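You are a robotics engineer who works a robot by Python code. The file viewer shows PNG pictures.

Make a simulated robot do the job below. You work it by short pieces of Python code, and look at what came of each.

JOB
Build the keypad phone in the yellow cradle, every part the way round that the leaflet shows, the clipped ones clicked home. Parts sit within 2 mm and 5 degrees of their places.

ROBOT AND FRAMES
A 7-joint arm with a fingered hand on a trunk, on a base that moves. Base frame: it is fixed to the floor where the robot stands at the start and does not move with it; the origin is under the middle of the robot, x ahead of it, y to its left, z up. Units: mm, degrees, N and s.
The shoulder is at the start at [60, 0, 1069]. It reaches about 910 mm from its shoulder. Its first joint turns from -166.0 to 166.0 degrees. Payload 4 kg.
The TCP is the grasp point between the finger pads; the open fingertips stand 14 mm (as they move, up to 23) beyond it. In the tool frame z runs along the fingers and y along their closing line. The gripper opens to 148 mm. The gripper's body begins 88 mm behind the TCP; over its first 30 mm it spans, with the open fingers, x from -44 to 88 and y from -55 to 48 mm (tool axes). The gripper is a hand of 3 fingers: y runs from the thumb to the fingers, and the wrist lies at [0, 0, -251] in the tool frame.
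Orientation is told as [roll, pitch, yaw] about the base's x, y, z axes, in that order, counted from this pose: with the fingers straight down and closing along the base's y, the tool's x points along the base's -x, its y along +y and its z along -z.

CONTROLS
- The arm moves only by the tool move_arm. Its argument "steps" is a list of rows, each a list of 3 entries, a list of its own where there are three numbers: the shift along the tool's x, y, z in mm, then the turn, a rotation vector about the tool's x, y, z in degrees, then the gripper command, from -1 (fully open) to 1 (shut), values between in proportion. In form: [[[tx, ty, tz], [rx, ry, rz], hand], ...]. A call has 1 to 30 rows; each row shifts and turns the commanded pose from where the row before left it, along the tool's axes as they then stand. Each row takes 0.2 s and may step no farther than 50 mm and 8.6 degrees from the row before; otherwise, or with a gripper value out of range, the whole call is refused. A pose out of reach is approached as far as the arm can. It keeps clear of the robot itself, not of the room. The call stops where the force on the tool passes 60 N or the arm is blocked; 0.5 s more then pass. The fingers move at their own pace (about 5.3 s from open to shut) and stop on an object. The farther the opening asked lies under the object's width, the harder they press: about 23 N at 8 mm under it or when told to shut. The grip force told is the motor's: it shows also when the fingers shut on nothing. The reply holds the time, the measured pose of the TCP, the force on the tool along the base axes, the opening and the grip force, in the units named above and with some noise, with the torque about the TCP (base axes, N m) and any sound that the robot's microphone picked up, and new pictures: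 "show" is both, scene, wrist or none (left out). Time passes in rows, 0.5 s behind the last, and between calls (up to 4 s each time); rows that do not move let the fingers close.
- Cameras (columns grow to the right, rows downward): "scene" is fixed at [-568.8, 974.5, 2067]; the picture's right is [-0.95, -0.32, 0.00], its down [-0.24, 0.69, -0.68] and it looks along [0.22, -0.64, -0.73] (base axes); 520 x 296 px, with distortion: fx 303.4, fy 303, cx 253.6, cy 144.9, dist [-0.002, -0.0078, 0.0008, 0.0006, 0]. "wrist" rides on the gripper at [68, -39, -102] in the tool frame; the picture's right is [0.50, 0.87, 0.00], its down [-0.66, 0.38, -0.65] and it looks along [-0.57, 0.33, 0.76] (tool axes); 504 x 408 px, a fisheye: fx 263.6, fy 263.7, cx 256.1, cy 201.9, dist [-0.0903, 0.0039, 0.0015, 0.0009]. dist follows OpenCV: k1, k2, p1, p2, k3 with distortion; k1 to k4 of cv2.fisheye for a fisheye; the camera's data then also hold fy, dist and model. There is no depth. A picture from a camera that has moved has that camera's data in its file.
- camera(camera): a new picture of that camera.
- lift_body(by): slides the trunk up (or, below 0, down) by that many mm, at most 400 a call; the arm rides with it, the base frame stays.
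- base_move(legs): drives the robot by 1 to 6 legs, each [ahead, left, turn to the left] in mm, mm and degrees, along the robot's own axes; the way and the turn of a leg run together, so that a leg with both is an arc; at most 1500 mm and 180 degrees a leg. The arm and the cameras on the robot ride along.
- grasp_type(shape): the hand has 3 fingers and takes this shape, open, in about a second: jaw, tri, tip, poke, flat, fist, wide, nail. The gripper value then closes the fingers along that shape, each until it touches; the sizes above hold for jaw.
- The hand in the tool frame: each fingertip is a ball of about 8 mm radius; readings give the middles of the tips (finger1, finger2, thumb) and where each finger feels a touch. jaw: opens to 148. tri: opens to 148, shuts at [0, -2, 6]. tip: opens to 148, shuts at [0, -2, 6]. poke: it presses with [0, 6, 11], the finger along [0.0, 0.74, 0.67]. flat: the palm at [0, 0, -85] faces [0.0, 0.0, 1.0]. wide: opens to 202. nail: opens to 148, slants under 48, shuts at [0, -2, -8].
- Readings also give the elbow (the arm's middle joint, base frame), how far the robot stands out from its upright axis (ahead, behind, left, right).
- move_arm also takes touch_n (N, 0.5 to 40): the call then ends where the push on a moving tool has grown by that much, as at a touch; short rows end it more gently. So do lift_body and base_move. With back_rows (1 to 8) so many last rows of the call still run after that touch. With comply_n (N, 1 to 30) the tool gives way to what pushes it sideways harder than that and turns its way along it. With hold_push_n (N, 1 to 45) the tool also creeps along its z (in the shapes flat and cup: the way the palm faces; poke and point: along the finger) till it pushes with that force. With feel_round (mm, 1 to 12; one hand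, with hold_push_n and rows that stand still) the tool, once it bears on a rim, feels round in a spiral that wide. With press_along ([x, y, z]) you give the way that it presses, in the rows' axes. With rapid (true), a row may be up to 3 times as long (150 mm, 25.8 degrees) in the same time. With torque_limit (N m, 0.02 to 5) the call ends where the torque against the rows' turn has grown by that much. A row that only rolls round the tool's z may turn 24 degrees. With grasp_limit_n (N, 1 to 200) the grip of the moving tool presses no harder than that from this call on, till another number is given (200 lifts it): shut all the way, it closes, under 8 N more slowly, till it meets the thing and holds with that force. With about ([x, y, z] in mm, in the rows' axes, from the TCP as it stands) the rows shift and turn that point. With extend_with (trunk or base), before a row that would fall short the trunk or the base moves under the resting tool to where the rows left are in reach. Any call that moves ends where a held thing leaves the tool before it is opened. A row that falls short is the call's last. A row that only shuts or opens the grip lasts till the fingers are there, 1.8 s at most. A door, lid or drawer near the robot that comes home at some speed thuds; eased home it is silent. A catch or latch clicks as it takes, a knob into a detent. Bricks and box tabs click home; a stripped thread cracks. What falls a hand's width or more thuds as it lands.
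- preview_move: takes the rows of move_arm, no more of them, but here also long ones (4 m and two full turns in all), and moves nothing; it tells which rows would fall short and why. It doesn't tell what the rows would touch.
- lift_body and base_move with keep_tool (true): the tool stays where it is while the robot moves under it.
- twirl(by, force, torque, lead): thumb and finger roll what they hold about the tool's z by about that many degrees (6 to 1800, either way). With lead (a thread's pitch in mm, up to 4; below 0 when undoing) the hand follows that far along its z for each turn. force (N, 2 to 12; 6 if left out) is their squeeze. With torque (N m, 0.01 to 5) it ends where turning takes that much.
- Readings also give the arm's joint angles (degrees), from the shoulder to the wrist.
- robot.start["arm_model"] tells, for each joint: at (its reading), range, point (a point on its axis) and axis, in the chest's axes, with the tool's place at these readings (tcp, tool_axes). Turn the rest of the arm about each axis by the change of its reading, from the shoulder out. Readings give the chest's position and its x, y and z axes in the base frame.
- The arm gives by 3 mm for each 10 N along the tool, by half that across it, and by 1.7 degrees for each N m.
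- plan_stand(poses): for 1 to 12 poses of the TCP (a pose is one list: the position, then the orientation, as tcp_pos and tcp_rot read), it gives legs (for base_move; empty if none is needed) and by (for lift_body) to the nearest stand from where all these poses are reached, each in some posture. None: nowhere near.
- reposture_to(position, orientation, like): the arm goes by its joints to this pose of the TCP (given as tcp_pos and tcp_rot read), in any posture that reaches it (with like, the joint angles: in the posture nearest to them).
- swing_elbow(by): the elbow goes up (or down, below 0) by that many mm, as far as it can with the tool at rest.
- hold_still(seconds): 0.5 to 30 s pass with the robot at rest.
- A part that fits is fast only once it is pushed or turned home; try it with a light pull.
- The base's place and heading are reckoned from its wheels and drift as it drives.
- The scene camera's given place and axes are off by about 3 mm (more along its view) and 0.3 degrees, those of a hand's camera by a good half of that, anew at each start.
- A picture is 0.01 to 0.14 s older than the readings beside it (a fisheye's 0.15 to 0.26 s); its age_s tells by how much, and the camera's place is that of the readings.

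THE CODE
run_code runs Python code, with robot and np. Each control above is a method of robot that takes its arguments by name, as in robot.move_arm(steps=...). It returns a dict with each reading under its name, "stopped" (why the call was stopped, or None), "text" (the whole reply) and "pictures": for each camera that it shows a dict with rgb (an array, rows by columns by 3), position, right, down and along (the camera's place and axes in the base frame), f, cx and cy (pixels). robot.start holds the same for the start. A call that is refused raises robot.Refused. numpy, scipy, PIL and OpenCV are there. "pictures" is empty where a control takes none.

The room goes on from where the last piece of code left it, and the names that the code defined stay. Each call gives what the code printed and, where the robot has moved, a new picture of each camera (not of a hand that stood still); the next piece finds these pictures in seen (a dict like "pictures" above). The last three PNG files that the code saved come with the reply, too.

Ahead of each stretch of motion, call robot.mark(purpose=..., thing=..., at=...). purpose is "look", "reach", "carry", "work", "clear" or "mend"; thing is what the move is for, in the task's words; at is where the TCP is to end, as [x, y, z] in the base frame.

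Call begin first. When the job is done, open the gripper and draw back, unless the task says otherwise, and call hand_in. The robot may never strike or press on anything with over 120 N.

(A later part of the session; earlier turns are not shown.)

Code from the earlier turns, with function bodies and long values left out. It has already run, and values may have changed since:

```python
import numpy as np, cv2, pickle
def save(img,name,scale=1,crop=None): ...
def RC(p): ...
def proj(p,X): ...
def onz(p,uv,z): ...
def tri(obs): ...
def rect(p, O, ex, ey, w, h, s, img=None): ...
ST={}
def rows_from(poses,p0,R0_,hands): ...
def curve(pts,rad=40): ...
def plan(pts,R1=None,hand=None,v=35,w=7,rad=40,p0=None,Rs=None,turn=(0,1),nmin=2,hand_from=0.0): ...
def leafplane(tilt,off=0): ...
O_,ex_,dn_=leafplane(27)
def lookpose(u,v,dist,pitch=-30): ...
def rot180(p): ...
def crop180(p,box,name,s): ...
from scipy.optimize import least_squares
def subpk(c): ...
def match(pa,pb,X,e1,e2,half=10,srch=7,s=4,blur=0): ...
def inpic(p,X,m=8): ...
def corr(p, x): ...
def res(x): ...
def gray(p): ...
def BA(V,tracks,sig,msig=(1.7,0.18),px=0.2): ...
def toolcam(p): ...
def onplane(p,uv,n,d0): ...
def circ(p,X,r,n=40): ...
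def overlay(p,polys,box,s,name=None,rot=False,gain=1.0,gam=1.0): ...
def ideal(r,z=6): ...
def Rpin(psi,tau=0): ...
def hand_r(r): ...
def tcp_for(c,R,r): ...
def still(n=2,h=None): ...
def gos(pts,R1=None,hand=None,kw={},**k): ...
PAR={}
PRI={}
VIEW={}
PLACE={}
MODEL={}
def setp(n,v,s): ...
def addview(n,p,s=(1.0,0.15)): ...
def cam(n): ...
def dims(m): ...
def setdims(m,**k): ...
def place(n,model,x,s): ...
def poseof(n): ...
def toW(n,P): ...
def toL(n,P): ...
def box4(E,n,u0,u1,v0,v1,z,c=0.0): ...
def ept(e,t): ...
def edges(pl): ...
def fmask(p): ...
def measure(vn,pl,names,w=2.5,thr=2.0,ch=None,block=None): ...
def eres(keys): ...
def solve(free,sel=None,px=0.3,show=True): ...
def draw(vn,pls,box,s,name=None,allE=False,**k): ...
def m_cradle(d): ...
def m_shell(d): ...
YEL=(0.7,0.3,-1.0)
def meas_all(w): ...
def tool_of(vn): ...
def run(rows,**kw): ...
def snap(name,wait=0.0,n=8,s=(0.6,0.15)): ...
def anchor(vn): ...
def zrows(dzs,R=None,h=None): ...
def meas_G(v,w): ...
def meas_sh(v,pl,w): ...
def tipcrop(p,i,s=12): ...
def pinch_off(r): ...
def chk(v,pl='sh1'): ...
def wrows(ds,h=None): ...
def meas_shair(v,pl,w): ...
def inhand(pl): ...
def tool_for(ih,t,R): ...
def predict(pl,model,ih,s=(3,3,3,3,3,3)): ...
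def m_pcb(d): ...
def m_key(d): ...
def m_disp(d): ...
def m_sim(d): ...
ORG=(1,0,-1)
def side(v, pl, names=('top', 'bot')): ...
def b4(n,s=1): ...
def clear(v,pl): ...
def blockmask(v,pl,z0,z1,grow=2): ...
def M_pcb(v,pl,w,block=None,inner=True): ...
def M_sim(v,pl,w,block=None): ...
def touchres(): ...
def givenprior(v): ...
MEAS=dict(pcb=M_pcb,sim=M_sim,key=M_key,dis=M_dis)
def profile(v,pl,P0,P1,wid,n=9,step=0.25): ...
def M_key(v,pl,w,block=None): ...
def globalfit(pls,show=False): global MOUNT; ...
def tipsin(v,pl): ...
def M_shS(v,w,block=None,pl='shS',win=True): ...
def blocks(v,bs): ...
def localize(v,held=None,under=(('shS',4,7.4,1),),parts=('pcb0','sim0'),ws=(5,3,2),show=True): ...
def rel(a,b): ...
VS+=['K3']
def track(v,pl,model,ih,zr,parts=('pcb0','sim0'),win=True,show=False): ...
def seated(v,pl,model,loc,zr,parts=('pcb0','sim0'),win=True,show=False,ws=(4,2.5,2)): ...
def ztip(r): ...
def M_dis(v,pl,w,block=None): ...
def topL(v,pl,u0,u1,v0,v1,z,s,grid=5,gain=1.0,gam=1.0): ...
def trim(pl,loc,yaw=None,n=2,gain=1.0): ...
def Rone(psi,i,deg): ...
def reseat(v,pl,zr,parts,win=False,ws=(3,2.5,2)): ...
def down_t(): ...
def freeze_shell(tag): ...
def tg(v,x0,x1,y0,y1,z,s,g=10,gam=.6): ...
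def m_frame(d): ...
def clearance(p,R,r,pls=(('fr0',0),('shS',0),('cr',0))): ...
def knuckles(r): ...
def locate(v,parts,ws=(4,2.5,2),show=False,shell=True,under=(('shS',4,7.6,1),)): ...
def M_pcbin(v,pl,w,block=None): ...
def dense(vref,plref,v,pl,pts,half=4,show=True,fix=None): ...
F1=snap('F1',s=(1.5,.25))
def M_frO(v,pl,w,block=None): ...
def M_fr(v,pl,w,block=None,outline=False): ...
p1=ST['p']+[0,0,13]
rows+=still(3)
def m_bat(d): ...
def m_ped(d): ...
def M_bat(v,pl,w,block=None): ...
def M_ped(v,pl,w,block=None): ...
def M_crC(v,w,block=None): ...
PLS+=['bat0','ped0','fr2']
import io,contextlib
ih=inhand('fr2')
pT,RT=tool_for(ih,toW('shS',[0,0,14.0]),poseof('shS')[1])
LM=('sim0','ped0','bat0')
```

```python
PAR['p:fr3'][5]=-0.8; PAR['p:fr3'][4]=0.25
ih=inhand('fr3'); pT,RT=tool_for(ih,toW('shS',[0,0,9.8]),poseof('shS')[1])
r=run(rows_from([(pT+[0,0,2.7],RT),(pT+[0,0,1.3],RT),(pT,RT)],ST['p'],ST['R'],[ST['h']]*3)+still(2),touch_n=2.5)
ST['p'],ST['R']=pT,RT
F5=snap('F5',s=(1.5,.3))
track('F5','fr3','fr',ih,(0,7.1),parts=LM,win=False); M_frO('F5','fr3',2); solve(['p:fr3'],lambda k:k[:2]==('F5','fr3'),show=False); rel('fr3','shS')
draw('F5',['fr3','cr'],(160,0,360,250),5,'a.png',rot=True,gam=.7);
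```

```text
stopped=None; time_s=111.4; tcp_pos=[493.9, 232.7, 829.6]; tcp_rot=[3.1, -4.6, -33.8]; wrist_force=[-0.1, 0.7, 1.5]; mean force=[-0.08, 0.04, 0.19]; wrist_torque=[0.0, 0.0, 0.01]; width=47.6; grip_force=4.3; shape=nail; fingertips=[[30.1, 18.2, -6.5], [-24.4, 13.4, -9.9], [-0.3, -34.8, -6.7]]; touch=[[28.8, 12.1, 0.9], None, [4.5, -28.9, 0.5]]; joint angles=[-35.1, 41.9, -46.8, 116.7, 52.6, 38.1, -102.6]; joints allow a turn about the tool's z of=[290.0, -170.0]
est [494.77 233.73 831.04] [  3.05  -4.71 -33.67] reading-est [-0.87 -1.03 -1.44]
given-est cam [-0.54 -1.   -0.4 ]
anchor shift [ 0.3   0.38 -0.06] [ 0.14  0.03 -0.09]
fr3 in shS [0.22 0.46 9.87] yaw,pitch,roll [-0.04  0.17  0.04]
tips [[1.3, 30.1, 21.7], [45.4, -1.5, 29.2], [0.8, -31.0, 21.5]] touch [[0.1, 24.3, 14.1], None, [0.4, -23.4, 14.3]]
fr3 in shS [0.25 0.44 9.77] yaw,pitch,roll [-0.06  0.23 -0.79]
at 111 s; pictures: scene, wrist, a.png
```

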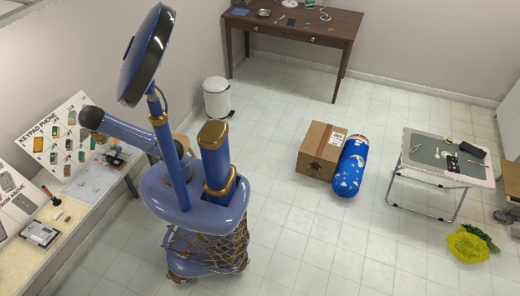

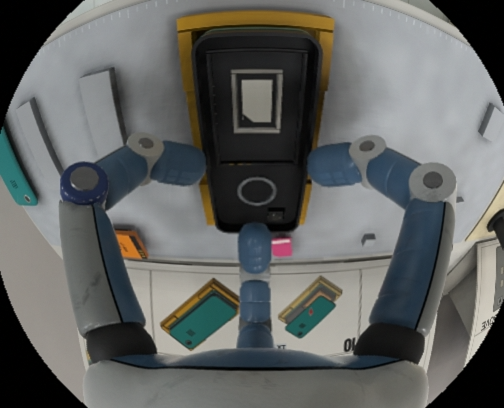

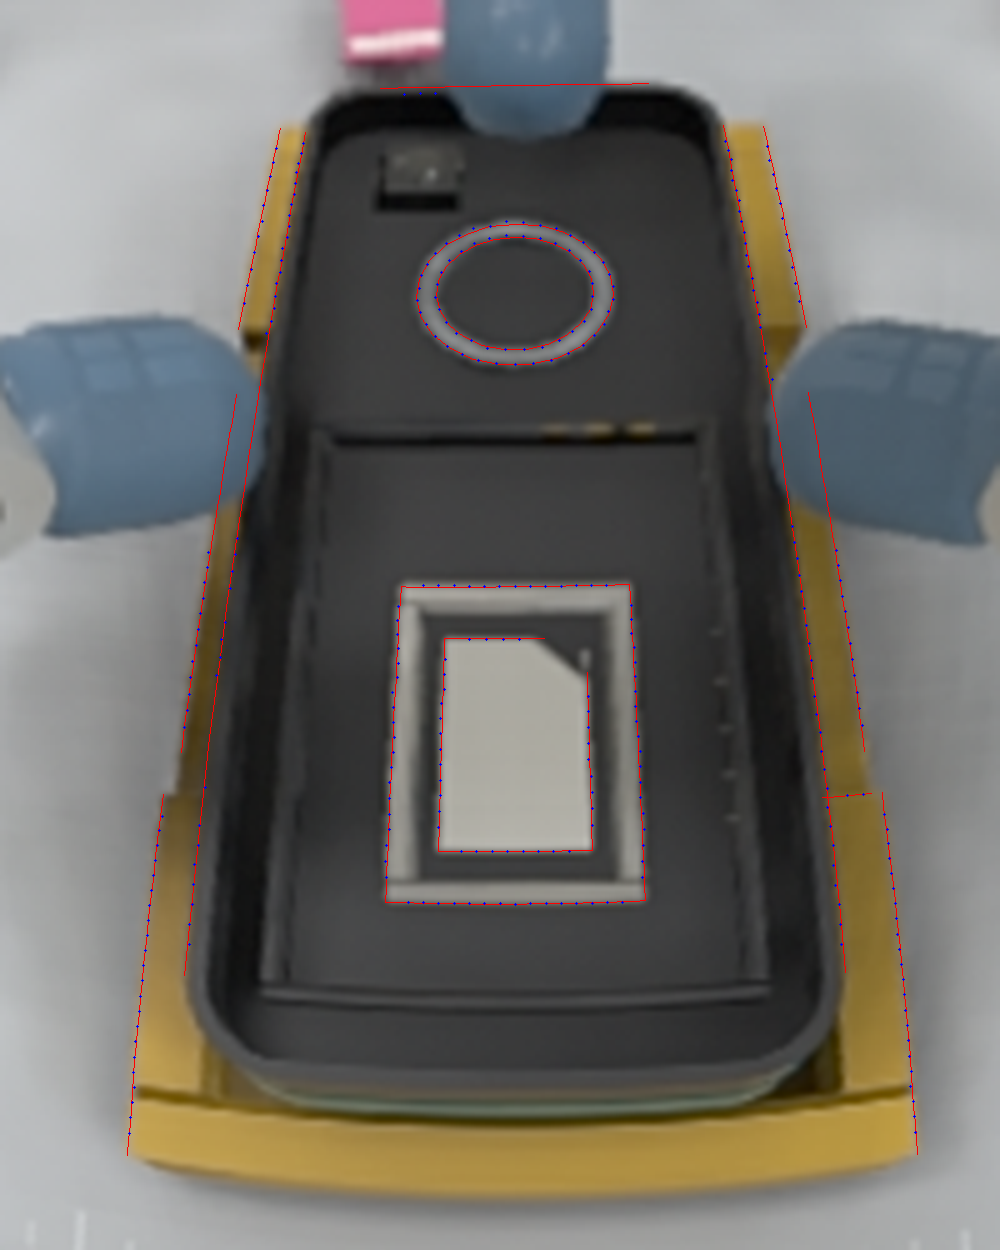

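```python
RS=poseof('shS')[1]; ih=inhand('fr3'); p0=ST['p'].copy(); R0_=ST['R'].copy()
r=run(wrows([RS@np.array(d) for d in([-.15,-.35,-.7],[0,0,-.7],[0,0,-.7],[0,0,-.6],[0,0,-.5],[0,0,-.5])])+still(2),touch_n=3.5)
ST['p'],ST['R']=p0+[0,-.3,-2],R0_
F6=snap('F6',wait=0.5 if r['stopped'] else 0,s=(1.5,.3))
track('F6','fr3','fr',ih,(0,7.1),parts=LM,win=False); M_frO('F6','fr3',2); solve(['p:fr3'],lambda k:k[:2]==('F6','fr3'),show=False); rel('fr3','shS')
overlay(F6,[],(160,0,360,80),7,'a.png',rot=True,gam=.7);
```

```text
(pose from readings)
stopped=stopped in row 6: the force on the tool changed by as much as was asked; the commanded pose now lies on the row's line, as far along as the tool got; time_s=113.1; tcp_pos=[493.6, 232.8, 828.7]; tcp_rot=[3.1, -4.6, -33.8]; wrist_force=[0.0, 0.4, 0.6]; wrist_torque=[-0.02, 0.03, 0.0]; width=47.5; grip_force=4.4; shape=nail; fingertips=[[30.1, 18.2, -6.5], [-24.4, 13.4, -9.9], [-0.3, -34.8, -6.7]]; touch=[[28.4, 12.0, 0.8], None, [4.7, -28.9, 0.6]]; joint angles=[-34.9, 42.1, -46.6, 116.7, 52.7, 37.9, -102.7]; joints allow a turn about the tool's z of=[290.0, -170.0]; heard=snap; stopped in row 6=the force on the tool changed by as much as was asked; the commanded pose now lies on the row's line, as far along as the tool got
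est [494.78 234.21 830.09] [  3.14  -4.6  -33.76] reading-est [-1.18 -1.41 -1.39]
stopped=None; time_s=113.6; tcp_pos=[493.6, 232.8, 828.7]; tcp_rot=[3.1, -4.6, -33.8]; wrist_force=[0.1, -0.1, 1.2]; mean force=[-0.1, 0.0, 0.67]; wrist_torque=[0.01, 0.02, 0.03]; width=47.5; grip_force=4.5; shape=nail; fingertips=[[30.1, 18.2, -6.5], [-24.4, 13.4, -9.9], [-0.3, -34.8, -6.7]]; touch=[[29.0, 12.3, 1.4], None, [4.7, -30.1, 1.1]]; joint angles=[-34.9, 42.1, -46.6, 116.7, 52.7, 37.9, -102.7]
given-est cam [-1.2  -1.49  0.69]
anchor shift [-0.2   0.15  0.51] [-0.06  0.07 -0.01]
fr3 in shS [0.12 0.26 8.31] yaw,pitch,roll [-0.14  0.21 -0.13]
tips [[1.2, 30.0, 20.2], [45.3, -1.7, 27.7], [0.7, -31.1, 20.0]] touch [[-0.1, 24.4, 12.1], None, [-0.5, -24.5, 12.1]]
fr3 in shS [0.06 0.25 8.36] yaw,pitch,roll [-0.14  0.44 -0.95]
at 114 s; pictures: scene, wrist, a.png
```

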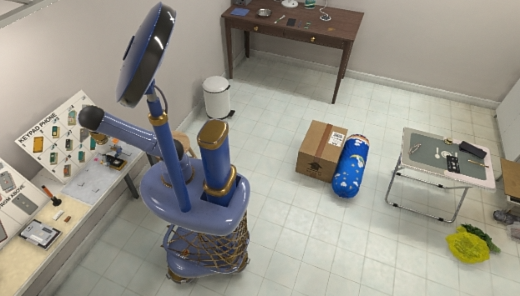

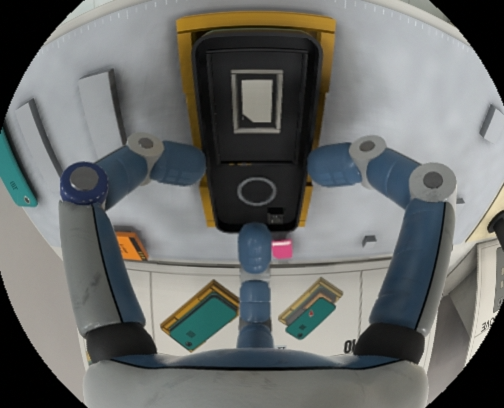

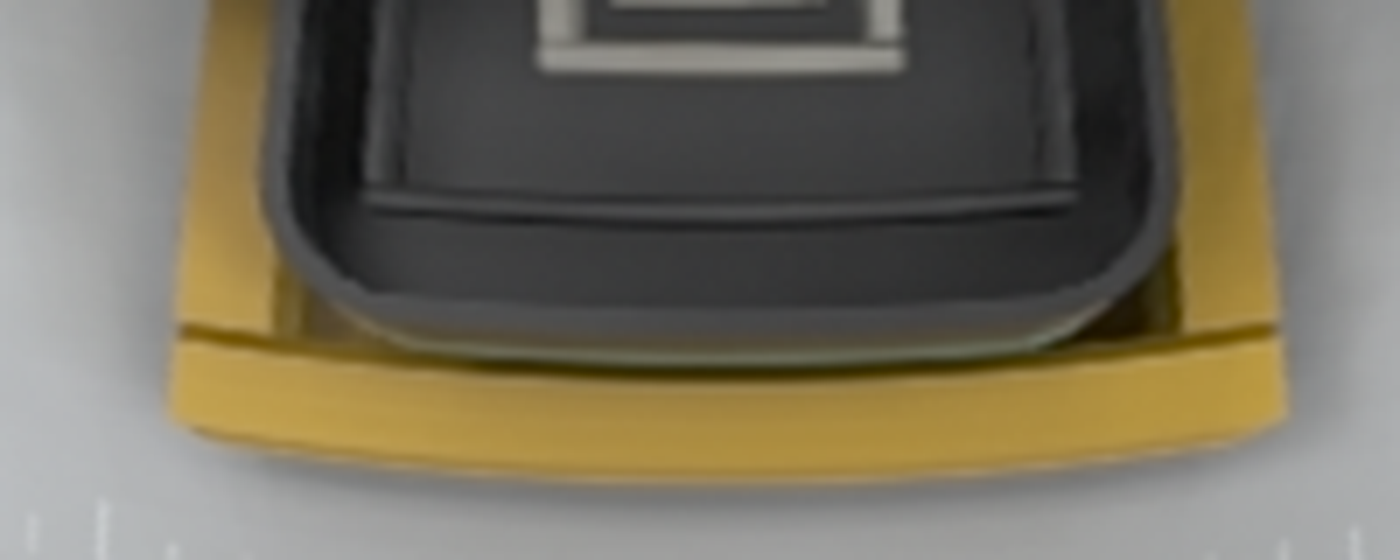

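```python
robot.mark(purpose='work',thing='mid frame',at=ST['p'].round().tolist())
p0=ST['p'].copy(); R0_=ST['R'].copy(); ih=inhand('fr3')
r=run(zrows([-.7]*6),touch_n=6.5)
r=run(zrows([1.2,1.3])+still(2))
ST['p'],ST['R']=p0+[0,0,1.8],R0_
F7=snap('F7',s=(1.5,.3))
track('F7','fr4','fr',ih,(0,7.1),parts=LM,win=False)
save(np.vstack([np.hstack([overlay(p,[],(240,185,305,240),7,rot=True,gam=.55) for p in(F5,F6,F7)]),np.hstack([overlay(p,[],(240,8,305,48),7,rot=True,gam=.7) for p in(F5,F6,F7)])]),'a.png')
```

```text
(pose from readings)
stopped=stopped in row 6: the force on the tool changed by as much as was asked; the commanded pose now lies on the row's line, as far along as the tool got; time_s=115.5; tcp_pos=[493.5, 232.8, 828.2]; tcp_rot=[3.1, -4.5, -33.8]; wrist_force=[0.8, -0.9, 2.2]; wrist_torque=[-0.01, 0.04, 0.01]; width=47.5; grip_force=4.5; shape=nail; fingertips=[[30.0, 17.8, -7.4], [-24.4, 13.4, -9.9], [-0.3, -34.8, -6.7]]; touch=[[29.3, 11.9, 0.3], None, [5.0, -29.2, -0.1]]; joint angles=[-34.8, 42.1, -46.4, 116.7, 52.6, 37.8, -102.7]; joints allow a turn about the tool's z of=[290.0, -170.0]; stopped in row 6=the force on the tool changed by as much as was asked; the commanded pose now lies on the row's line, as far along as the tool got
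est [494.78 233.96 828.99] [  3.05  -4.48 -33.77] reading-est [-1.28 -1.16 -0.79]
stopped=None; time_s=116.3; tcp_pos=[494.6, 232.7, 830.2]; tcp_rot=[3.1, -4.6, -33.8]; wrist_force=[0.6, 0.6, -0.7]; mean force=[-0.3, -0.11, -0.36]; wrist_torque=[-0.01, -0.01, 0.01]; width=47.5; grip_force=4.4; shape=nail; fingertips=[[30.0, 17.8, -7.4], [-24.4, 13.4, -9.9], [-0.3, -34.8, -6.7]]; touch=[[29.7, 12.1, -0.5], None, [5.0, -30.1, 0.9]]; joint angles=[-35.0, 41.8, -46.6, 116.7, 52.3, 38.0, -102.5]; joints allow a turn about the tool's z of=[290.0, -170.0]
est [494.78 233.96 831.49] [  3.05  -4.48 -33.77] reading-est [-0.18 -1.26 -1.29]
given-est cam [-1.82 -0.66  0.88]
anchor shift [-0.17  0.05 -0.05] [ 0.04 -0.01  0.01]
fr4 in shS [-0.5   0.24 10.77] yaw,pitch,roll [-0.15  2.38 -0.02]
tips [[0.8, 29.6, 22.9], [45.1, -1.7, 29.5], [0.5, -31.1, 21.8]] touch [[-1.2, 24.6, 15.7], None, [-1.0, -24.3, 14.0]]
at 116 s; pictures: scene, wrist, a.png
```

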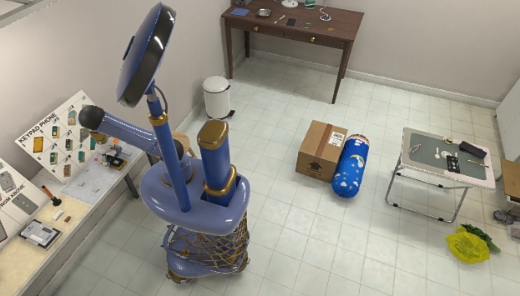

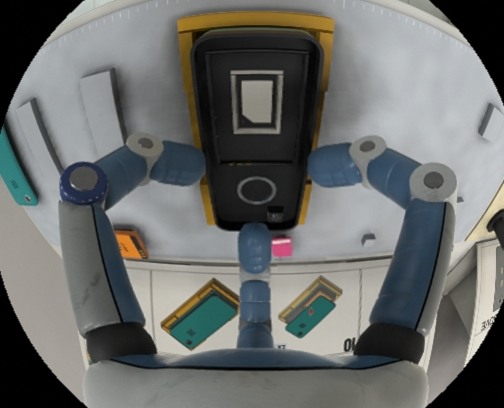

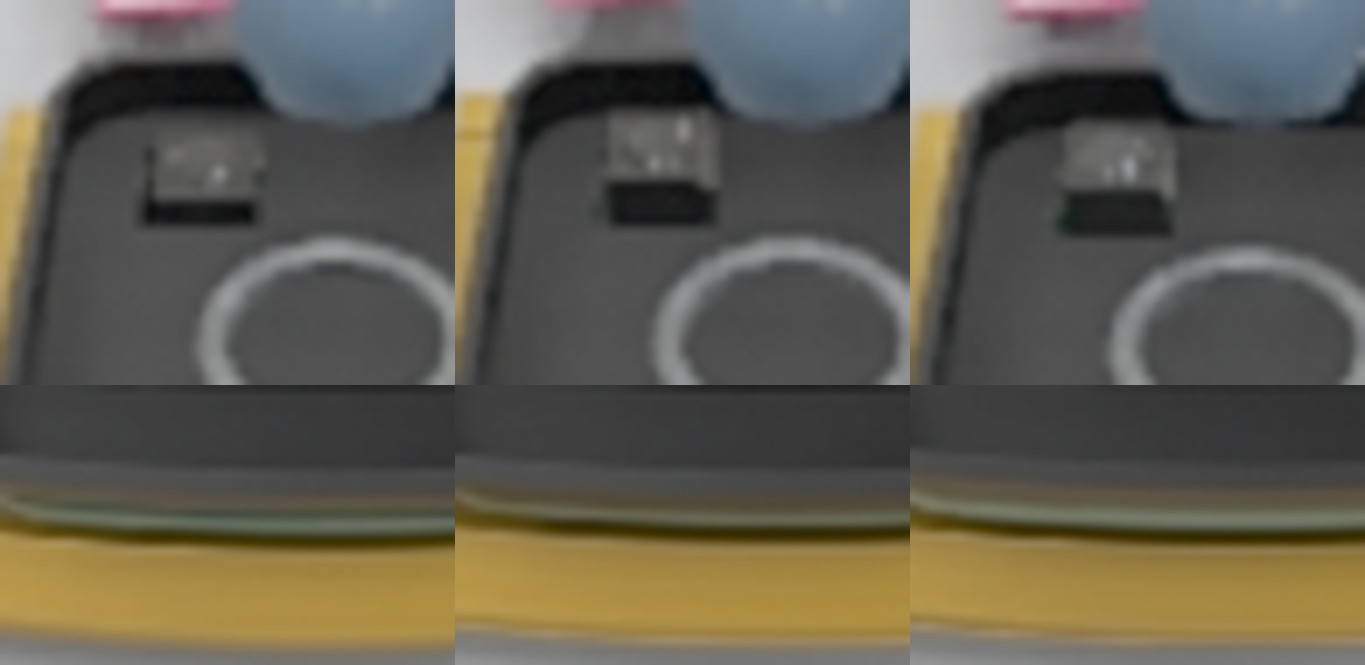

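```python
p0=ST['p'].copy(); R0_=ST['R'].copy()
r=run(wrows([RS@np.array(d) for d in([.5,-.2,-.6],[.1,0,-.8],[0,0,-.7],[0,0,-.6],[0,0,-.5],[0,0,-.5])])+still(2),touch_n=3)
ST['p'],ST['R']=p0+[.6,-.2,-2.6],R0_
F8=snap('F8',wait=0.5 if r['stopped'] else 0,s=(1.5,.3))
def track2(v,pl,model,ih,zr,parts=LM,show=False,meas=None):
    predict(pl,model,ih); b0=blocks(v,[(pl,zr[0],zr[1],2),('shS',4,15.1,1)])
    for w in (4,2.5,2):
        for q in parts: MEAS[PLACE[q]](v,q,w,b0)
        M_crC(v,w,b0); solve(['v:'+v],lambda k:k[0]==v and k[1]!=pl,show=show and w==2,px=0.3 if w<4 else 1.0)
    anchor(v); predict(pl,model,ih)
    for w in(3.5,2.5,2): (meas or MEAS[model])(v,pl,w); solve(['p:'+pl],lambda k:k[:2]==(v,pl),show=show and w==2)
    rel(pl,'cr')
track2('F8','frS','fr',ih,(0,7.1))
```

```text
(pose from readings)
stopped=stopped in row 6: the force on the tool changed by as much as was asked; the commanded pose now lies on the row's line, as far along as the tool got; time_s=118.0; tcp_pos=[494.4, 231.7, 828.4]; tcp_rot=[3.1, -4.6, -33.9]; wrist_force=[-0.1, -0.4, 1.0]; wrist_torque=[0.03, 0.02, 0.0]; width=47.7; grip_force=4.3; shape=nail; fingertips=[[30.0, 18.2, -6.6], [-24.4, 13.4, -9.9], [-0.3, -34.8, -6.7]]; touch=[[29.2, 11.5, 0.7], None, [5.3, -29.3, 1.5]]; joint angles=[-34.6, 42.0, -46.3, 116.6, 52.6, 37.8, -102.7]; joints allow a turn about the tool's z of=[290.0, -170.0]; stopped in row 6=the force on the tool changed by as much as was asked; the commanded pose now lies on the row's line, as far along as the tool got
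est [494.51 233.02 829.45] [  3.09  -4.56 -33.86] reading-est [-0.11 -1.32 -1.05]
stopped=None; time_s=118.5; tcp_pos=[494.4, 231.7, 828.4]; tcp_rot=[3.1, -4.6, -33.9]; wrist_force=[-0.4, -1.1, -0.1]; mean force=[-0.2, -0.03, 0.88]; wrist_torque=[0.01, 0.04, 0.0]; width=47.7; grip_force=4.1; shape=nail; fingertips=[[30.0, 18.2, -6.6], [-24.4, 13.4, -9.9], [-0.3, -34.8, -6.7]]; touch=[[29.2, 11.6, 0.1], None, [5.6, -28.4, 1.6]]; joint angles=[-34.6, 42.0, -46.3, 116.6, 52.6, 37.8, -102.7]
given-est cam [-0.54 -1.04  1.24]
anchor shift [-0.28  0.08  0.68] [0.03 0.01 0.01]
frS in cr [-0.27  0.43 18.62] yaw,pitch,roll [ 0.07  0.52 -0.35]
at 118 s; pictures: scene, wrist
```

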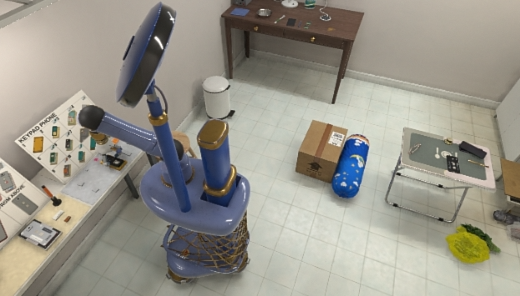

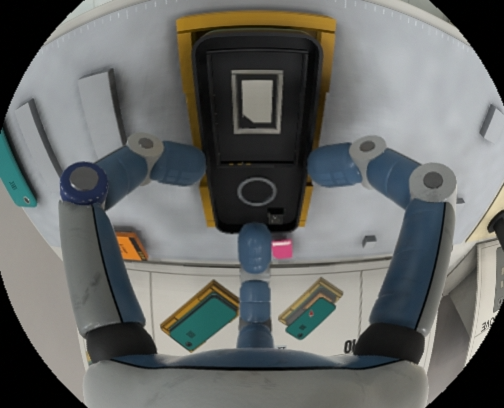

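```python
# where the board's camera is (top face), from two views of the board
t1=toL('pcb0',onz(cam('P1'),[(267.5,206.5),(282,217)],poseof('pcb0')[0][2]+5.7)); b1=toL('pcb0',onz(cam('P1'),[(267.5,200),(281.5,200)],poseof('pcb0')[0][2])); print(t1.round(1),b1.round(1))
robot.mark(purpose='clear',thing='mid frame',at=(ST['p']+[0,0,11]).round().tolist())
h=hand_r(36.3)
r=run(zrows([0,0.3,1.2,2.5,3.5,3.5],h=h)+still(2,h))
F9=snap('F9',s=(1.5,.3))
def refit_fr(v,parts=LM,pl='frS',meas=M_frO,block=None,show=False):
    locate(v,parts,under=(('shS',4,15.1,2),),show=show)
    for w in(3,2): meas(v,pl,w,block); solve(['p:'+pl],lambda k:k[:2]==(v,pl),show=show and w==2)
    rel(pl,'cr')
refit_fr('F9',show=True)
save(topL('F9','frS',-58,58,-28,28,3,10,5,1.0,.55),'a.png')
```

```text
[[41.1  7.1  5.7]
 [48.8 15.2  5.7]] [[41.5  7.3  0. ]
 [41.5 14.9  0. ]]
stopped=None; time_s=121.0; tcp_pos=[493.9, 231.6, 838.5]; tcp_rot=[3.0, -4.6, -33.8]; wrist_force=[0.7, -0.1, 0.4]; mean force=[0.0, -0.26, -0.2]; wrist_torque=[0.03, -0.02, -0.01]; width=56.6; grip_force=0.1; shape=nail; fingertips=[[31.4, 18.5, -4.3], [-31.5, 19.6, -3.4], [0.1, -36.8, -2.7]]; joint angles=[-35.6, 40.8, -47.6, 116.6, 50.8, 38.9, -101.3]; joints allow a turn about the tool's z of=[290.0, -170.0]
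est [495.03 233.9  840.33] [  3.11  -4.54 -33.76] reading-est [-1.13 -2.3  -1.83]
given-est cam [-0.26 -1.56 -0.15]
median |r| 0.09 px, n 168
   v:F9 [ 0.05 -0.66  0.31 -0.09 -0.02 -0.03] +- [0.16 0.15 0.08 0.05 0.05 0.05]
   off: [(('F9', 'sim0', 'wh-u'), 3, 0.46)]
anchor shift [-0.09  0.02 -0.56] [-0.04 -0.08  0.01]
median |r| 0.14 px, n 258
   p:frS [477.01 235.95  18.19  -3.41   0.27  -0.2 ] +- [0.07 0.03 0.12 0.06 0.11 0.48]
   off: [(('F9', 'frS', 'sp+u'), 4, 0.4)]
frS in cr [ 0.14  0.23 18.19] yaw,pitch,roll [ 0.13  0.27 -0.2 ]
at 121 s; pictures: scene, wrist, a.png
```

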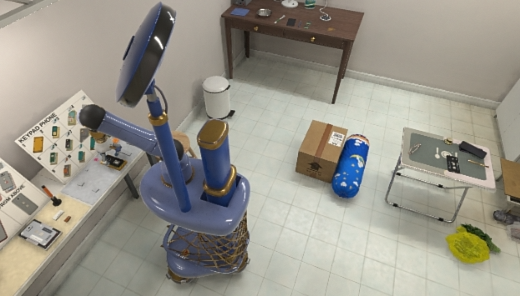

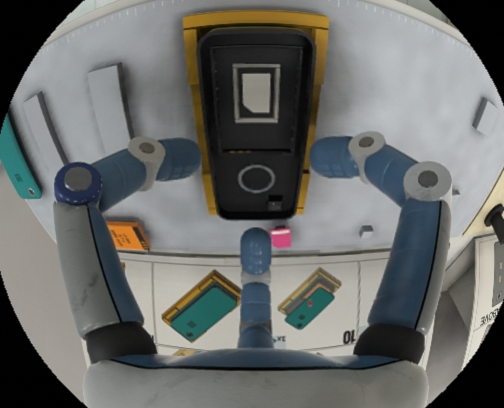

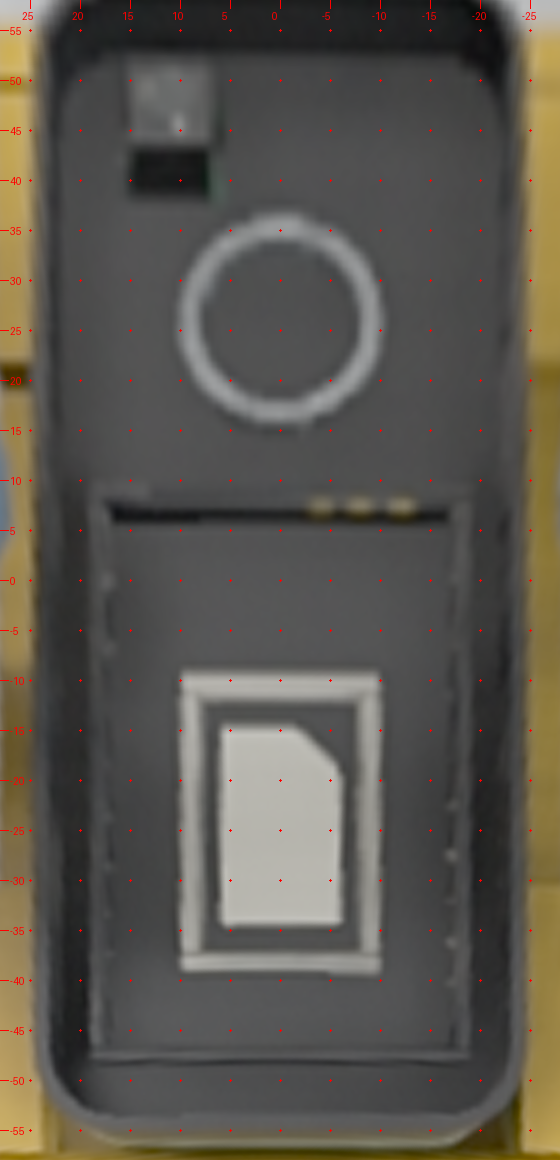

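```python
PAR['p:frS'][4:]=0; PRI['p:frS']=(PAR['p:frS'].copy(),np.array([1,1,.3,1,.001,.001])); solve(['p:frS'],lambda k:k[:2]==('F9','frS'),show=False); rel('frS','cr')
freeze_shell('c'); PAR['p:shS'][:2]=PAR['p:frS'][:2]; PAR['p:shS'][3]=PAR['p:frS'][3]
psiF=PAR['p:frS'][3]; RS=poseof('frS')[1]
Rn=Rpin(psiF,-12); tip=np.array([-31.5,18.6,-3.2])
pN=toW('frS',[47.6,11.1,4+8.6+3])-Rn@tip
print([toL('frS',pN+Rn@t).round(1) for t in F9['tips']],[toL('frS',ST['p']+ST['R']@t).round(1) for t in F9['tips']],clearance(pN-[0,0,4],Rn,36.3,(('frS',0),)))
robot.mark(purpose='work',thing='circuit board',at=(pN-[0,0,4]).round().tolist())
r=run(plan([pN+[0,0,5],pN],Rn,v=8,w=6))
r=run(zrows([-1.2]*7)+zrows([4,6]),touch_n=6,back_rows=2)
print(r['text'])
```

```text
frS in cr [ 0.24  0.24 18.  ] yaw,pitch,roll [0.13 0.   0.  ]
[array([-5.5, 42.5, 28. ]), array([48.1, 12. , 15.7]), array([ -6.4, -21.1,  26.6])] [array([-0.3, 30.8, 20.1]), array([54.5,  0.1, 24.4]), array([ -0.9, -32.7,  18.1])] [[36.6], [9.3], [24.2]]
stopped=None; time_s=122.7; tcp_pos=[487.0, 244.3, 842.1]; tcp_rot=[-6.2, 10.4, -34.0]; wrist_force=[0.3, -0.5, -0.2]; wrist_torque=[0.02, 0.01, 0.0]; width=56.6; grip_force=0.0; shape=nail; fingertips=[[31.4, 18.5, -4.3], [-31.5, 19.6, -3.4], [0.1, -36.8, -2.7]]; joint angles=[-33.4, 50.2, -48.5, 100.2, 39.4, 62.5, -88.5]; joints allow a turn about the tool's z of=[280.0, -160.0]
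est [488.88 246.01 842.45] [ -6.07  10.37 -33.96] reading-est [-1.88 -1.71 -0.35]
(pose from readings)
stopped=None; time_s=125.4; tcp_pos=[485.8, 245.0, 841.7]; tcp_rot=[-6.1, 10.1, -34.0]; wrist_force=[0.3, -0.9, 0.3]; wrist_torque=[0.0, -0.02, -0.02]; width=57.7; grip_force=0.2; shape=nail; fingertips=[[31.4, 18.5, -4.3], [-34.5, 18.0, -1.9], [0.1, -36.8, -2.7]]; joint angles=[-33.5, 49.7, -48.3, 101.0, 39.3, 61.6, -88.6]; joints allow a turn about the tool's z of=[280.0, -160.0]; a touch in row 8; it went on from row 9=
est [487.68 246.71 842.05] [ -5.97  10.07 -33.96] reading-est [-1.88 -1.71 -0.35]
time_s: 125.4
tcp_pos: [485.8, 245.0, 841.7]
tcp_rot: [-6.1, 10.1, -34.0]
wrist_force: [0.3, -0.9, 0.3]
wrist_torque: [0.0, -0.02, -0.02]
width: 57.7
grip_force: 0.2
shape: nail
fingertips: [[31.4, 18.5, -4.3], [-34.5, 18.0, -1.9], [0.1, -36.8, -2.7]]
joint angles: [-33.5, 49.7, -48.3, 101.0, 39.3, 61.6, -88.6]
elbow: [305.4, 377.2, 1268.8]
joints allow a turn about the tool's z of: [280.0, -160.0]
a touch in row 8; it went on from row 9
trunk travel left (down, up): [-504.0, 86.0]
robot x, y, heading: [-0.0, 252.5, -0.2]
stands out: [594.0, 285.0, 342.0, 296.0]
chest position: [1.6, 251.7, 1069.0]
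chest axes: [[1.0, -0.0038, -0.0001], [0.0038, 1.0, -0.0001], [0.0001, 0.0001, 1.0]]
at 125 s; pictures: scene, wrist
```

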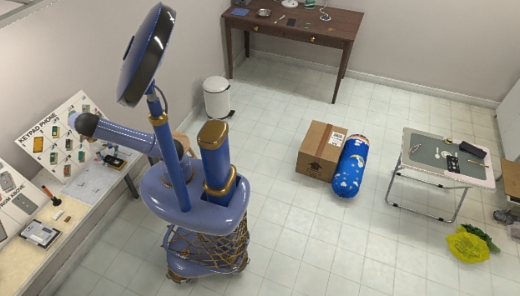

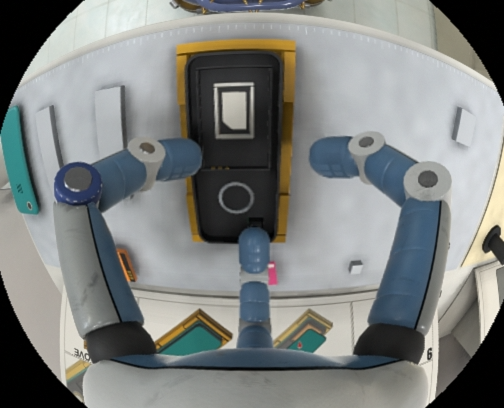

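```python
pts=[]
for va,vb in(('P1','F9'),('F1','P1'),('C2','P6'),('D7','K5')):
    im=rect(cam(va),O_,ex_,dn_,430,300,2).mean(2).astype(np.float32); mask=np.zeros(im.shape,np.uint8); mask[440:580,20:830]=1
    for u,v_ in cv2.goodFeaturesToTrack(im,60,0.01,14,mask=mask,blockSize=15)[:,0]/2:
        X=O_+u*ex_+v_*dn_
        if not all(inpic(cam(q),X,14) and not cv2.dilate(fmask(VIEW[q]),np.ones((21,21),np.uint8))[tuple(np.round(proj(cam(q),X)).astype(int)[::-1])] for q in(va,vb)): continue
        m=match(cam(va),cam(vb),X,ex_,dn_,half=8)
        if m and m[1]>0.95: pts.append(tri([(cam(va),proj(cam(va),X)),(cam(vb),proj(cam(vb),m[0]))])[0])
pts=np.array(pts); print(len(pts))
so=least_squares(lambda c:c[0]+c[1]*(pts[:,1]-100)+c[2]*(pts[:,2]-PAR['zmat'][0])-pts[:,0],[610,.05,.5],loss='soft_l1',f_scale=.5); LEAF=so.x; print(LEAF,np.median(abs(so.fun)))
def leafdist(X): return (LEAF[0]+LEAF[1]*(X[1]-100)+LEAF[2]*(X[2]-PAR['zmat'][0])-X[0])/np.sqrt(1+LEAF[1]**2+LEAF[2]**2)
for v,uv in(('D2',[(157,148),(93,183)]),('K2',[(150,144),(87,183)]),('P1',[(145,145),(82,183)])):
    print(v,onplane(toolcam(VIEW[v]),uv,[1,0,0],9.5).round(1).tolist(),VIEW[v]['tips'][2])
save(np.hstack([tg(v,550,582,36,68,z,14,5,gam=.9) for v,z in(('F1',0),('F1',3),('P6',3))]),'a.png')
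overlay(F1,[],(200,222,240,256),22,'b.png',rot=True);
```

```text
16
[607.91852567   0.03385216   0.46524756] 2.0368136665808834
D2 [[9.5, -48.1, -17.9], [9.5, -61.0, -48.2]] [ -0.2 -27.7  -6.6]
K2 [[9.5, -51.5, -17.4], [9.5, -62.8, -49.3]] [  0.1 -30.9  -7.9]
P1 [[9.5, -53.0, -19.3], [9.5, -64.3, -50.2]] [ -0.6 -33.   -4.8]
at 125 s; pictures: a.png, b.png
```

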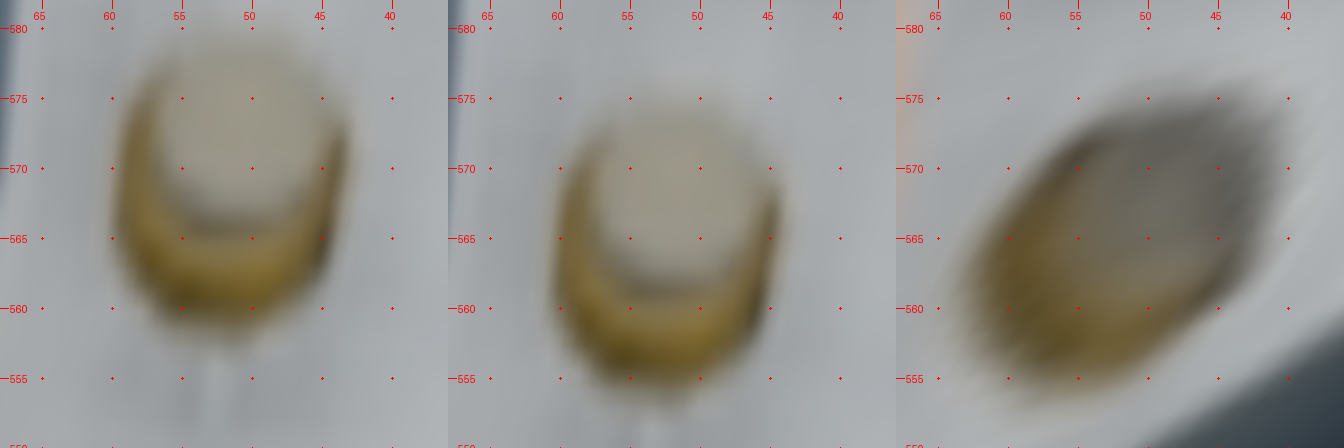

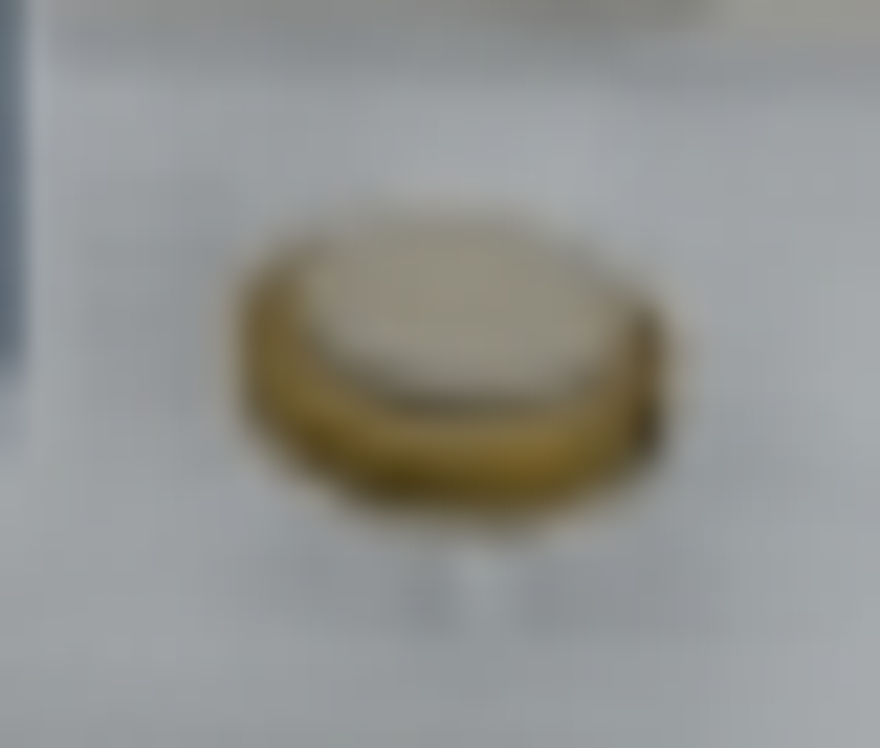

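```python
zm=PAR['zmat'][0]
ST['p']=pN+[0,0,-0.5]; ST['R']=Rn
Rg=Rpin(36,0); pG=np.array([565.7,52.3,zm+0.4])
robot.mark(purpose='reach',thing='speaker',at=pG.round().tolist())
h=hand_r(17.5); p1=ST['p']+[0,0,8]
rows=zrows([3,5])+plan([p1+[3,-15,10],pG+[-12,14,42],pG+[0,0,13]],Rg,hand=h,p0=p1,rad=28,v=28,w=6.5); rows+=still(3,h)
r=run(rows,grasp_limit_n=200)
S1=snap('S1',s=(1.5,.25))
def m_spk(d):
    E={}
    for n,r_,z in(('b',d['R'],0),('t',d['R'],d['h']),('c',d['r'],d['H'])):
        for i in range(12): E['%s%d'%(n,i)]=((0,0,z),r_,30*i,30*i+30)
    return E
MODEL['spk']=m_spk; setdims('spk',R=(7.6,.3),h=(3,.5),r=(6,.5),H=(4,.5),A=(7.6,.01),B=(7.6,.01))
place('spk0','spk',[565.7,52.3,0,0,0,0],[3,3,.001,.001,.001,.001])
draw('S1',['spk0','bat0'],(170,60,420,260),5.5,'a.png',rot=True,allE=True);
print(onplane(toolcam(S1),[(150,144),(87,183)],[1,0,0],9.5).round(1).tolist())
```

```text
stopped=None; time_s=128.7; tcp_pos=[564.4, 50.9, 818.9]; tcp_rot=[0.0, 0.2, 5.9]; wrist_force=[-0.1, 0.4, -0.8]; mean force=[-0.22, -0.24, 0.33]; wrist_torque=[0.0, -0.01, 0.04]; width=18.7; grip_force=0.0; shape=nail; fingertips=[[14.5, 9.0, -8.5], [-14.9, 9.2, -7.9], [-0.1, -18.6, -7.7]]; joint angles=[-1.0, 55.1, -36.0, 83.3, 36.7, 53.6, -141.5]; joints allow a turn about the tool's z of=[330.0, -90.0]
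est [565.7   52.3  817.77] [0. 0. 6.] reading-est [-1.3  -1.4   1.13]
given-est cam [-1.68 -1.05  0.23]
[[9.5, -51.5, -17.4], [9.5, -62.8, -49.3]]
at 129 s; pictures: scene, wrist, a.png
```

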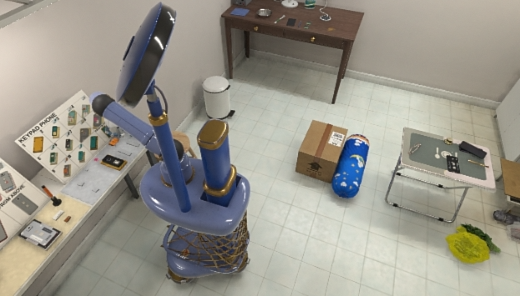

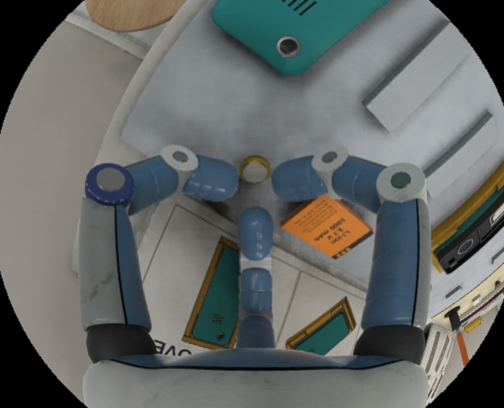

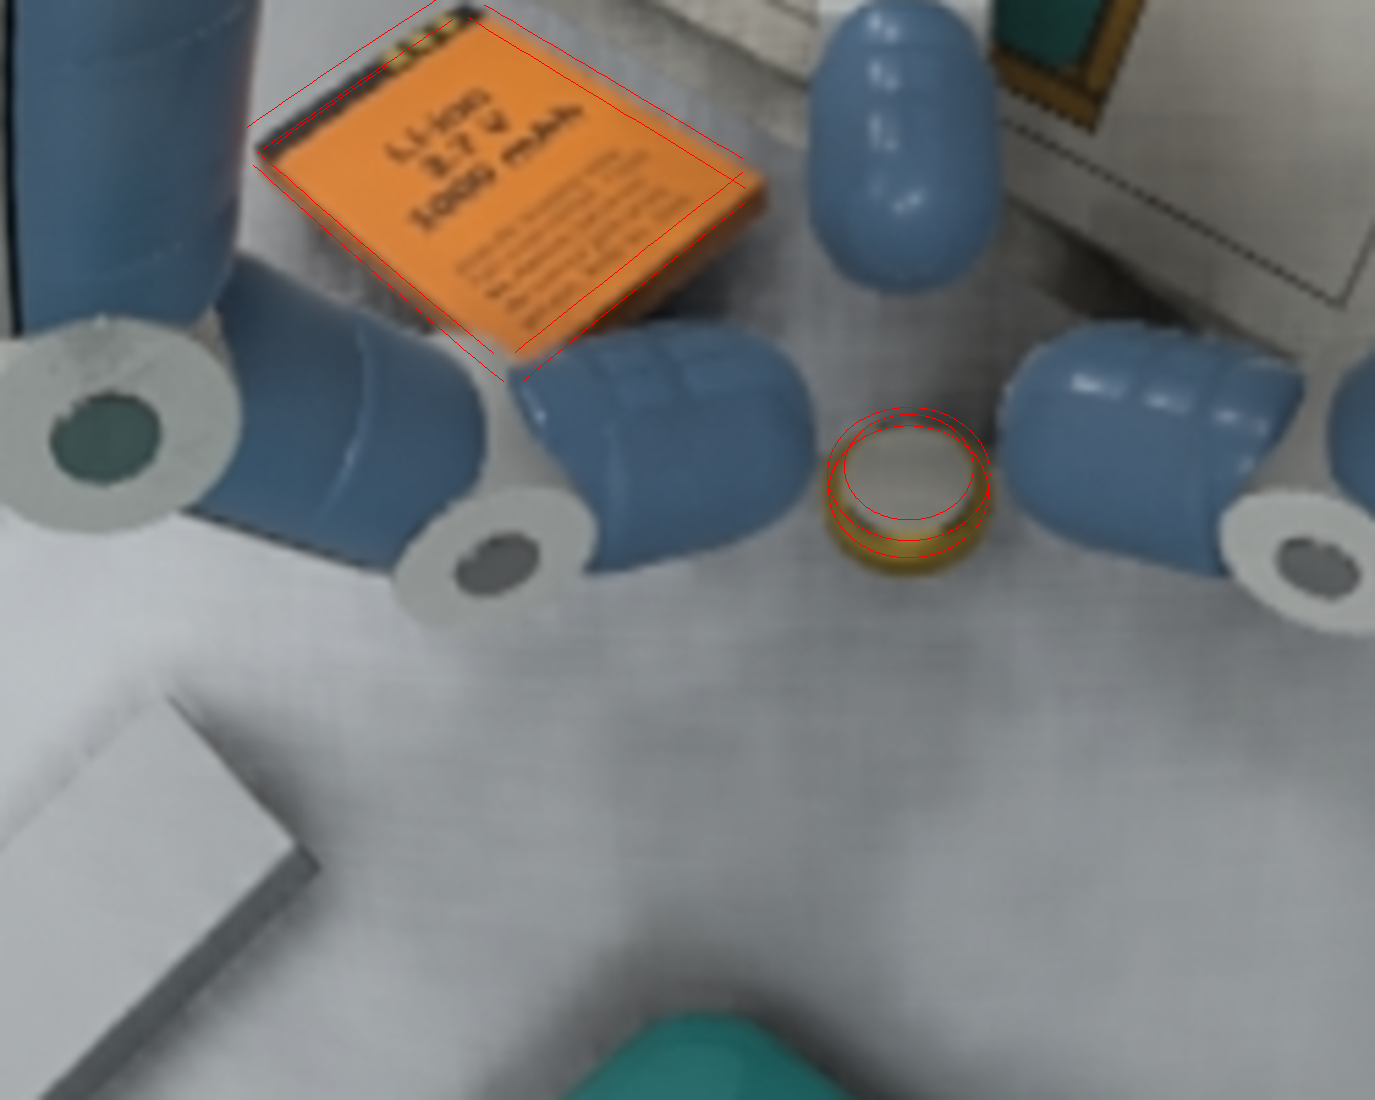

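```python
def M_spk(v,pl,w,block=None):
    clear(v,pl); c=toL(pl,cam(v)['position']); az=np.degrees(np.arctan2(c[1],c[0]))
    for i in range(12):
        d=abs((30*i+15-az+180)%360-180)
        if d<80: measure(v,pl,[('b%d'%i,-1)],w,ch=YEL,thr=4,block=block)
        elif d<135: measure(v,pl,[('t%d'%i,-1)],w,ch=YEL,thr=4,block=block)
        measure(v,pl,[('c%d'%i,-1)],min(w,2),thr=4,block=block)
MEAS['spk']=M_spk
givenprior('S1'); PRI['v:S1'][1][:3]=1.5; PAR['v:S1'][:3]=RC(S1)@np.array([0,0.8,2.0])
for w in(5,3,2):
    M_bat('S1','bat0',w); measure('S1','cr',[('woFR',1),('woNR',1),('midR',1),('top+u',-1)],min(w,2.5)); measure('S1','ped0',[('top-v',1)],w,thr=4); M_fr('S1','frS',min(w,2))
    solve(['v:S1'],lambda k:k[0]=='S1',show=w==2,px=.3 if w<4 else 1)
for w in(3,2): M_spk('S1','spk0',w); M_spk('F1','spk0',2); solve(['p:spk0','spk.*'],lambda k:k[1]=='spk0',show=w==2)
VS.append('S1'); VS.append('F9'); givenprior('F9'); PLS+=['spk0','frS']
with contextlib.redirect_stdout(io.StringIO()): globalfit(PLS)
print(PAR['p:bat0'].round(2),{k:round(x,2) for k,x in dims('bat').items()},PAR['p:spk0'].round(2),dims('spk'))
anchor('S1'); tipsin('S1','spk0')
draw('S1',['spk0','bat0'],(200,130,390,265),7,'a.png',rot=True);
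print(onplane(toolcam(S1),[(180,157),(110,183)],[1,0,0],9.5).round(1).tolist())
```

```text
median |r| 0.25 px, n 129
   v:S1 [ 1.    1.65  1.28 -0.09  0.2  -0.04] +- [0.32 0.3  0.49 0.1  0.13 0.04]
   off: [(('S1', 'cr', 'woFR'), 4, -0.42), (('S1', 'cr', 'midR'), 13, 1.29), (('S1', 'bat0', 'st-u'), 2, -0.5), (('S1', 'frS', 'sp-v'), 3, 0.72)]
median |r| 0.48 px, n 52
   spk.R [7.17] +- [0.1]
   spk.h [4.19] +- [0.25]
   spk.r [6.08] +- [0.06]
   spk.H [4.99] +- [0.14]
   spk.A [7.6] +- [0.01]
   spk.B [7.6] +- [0.01]
   p:spk0 [565.26  52.79   0.     0.     0.     0.  ] +- [0.11 0.08 0.   0.   0.   0.  ]
   off: [(('S1', 'spk0', 'c2'), 2, -0.77), (('S1', 'spk0', 'b5'), 2, -0.72), (('S1', 'spk0', 'c6'), 2, -0.74), (('S1', 'spk0', 'b7'), 2, 0.44), (('S1', 'spk0', 'c11'), 2, 0.79), (('F1', 'spk0', 'c2'), 2, 1.16), (('F1', 'spk0', 'b3'), 2, 0.82), (('F1', 'spk0', 'c3'), 2, 0.92), (('F1', 'spk0', 'b4'), 2, 0.75), (('F1', 'spk0', 'c4'), 2, 0.69), (('F1', 'spk0', 'b5'), 2, 0.76), (('F1', 'spk0', 'b6'), 2, 0.37), (('F1', 'spk0', 't8'), 2, -1.55), (('F1', 'spk0', 't9'), 2, -0.64), (('F1', 'spk0', 'c9'), 2, 1.13)]
[566.93 110.42  11.81  86.33  -0.     0.  ] {'A': np.float64(26.38), 'B': np.float64(17.09), 't': np.float64(4.37), 's0': np.float64(20.95)} [565.51  52.05   0.    -0.    -0.     0.  ] {'R': np.float64(7.711685505074711), 'h': np.float64(3.0626277438358915), 'r': np.float64(6.010435428135671), 'H': np.float64(4.230772211737992), 'A': np.float64(7.6), 'B': np.float64(7.6)}
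anchor shift [0.64 0.73 1.27] [-0.05  0.22  0.06]
tips [[-14.5, 8.4, 23.1], [14.7, 11.7, 22.3], [2.9, -17.5, 22.2]] touch []
[[9.5, -38.2, -16.9], [9.5, -56.0, -44.8]]
at 129 s; pictures: a.png
```

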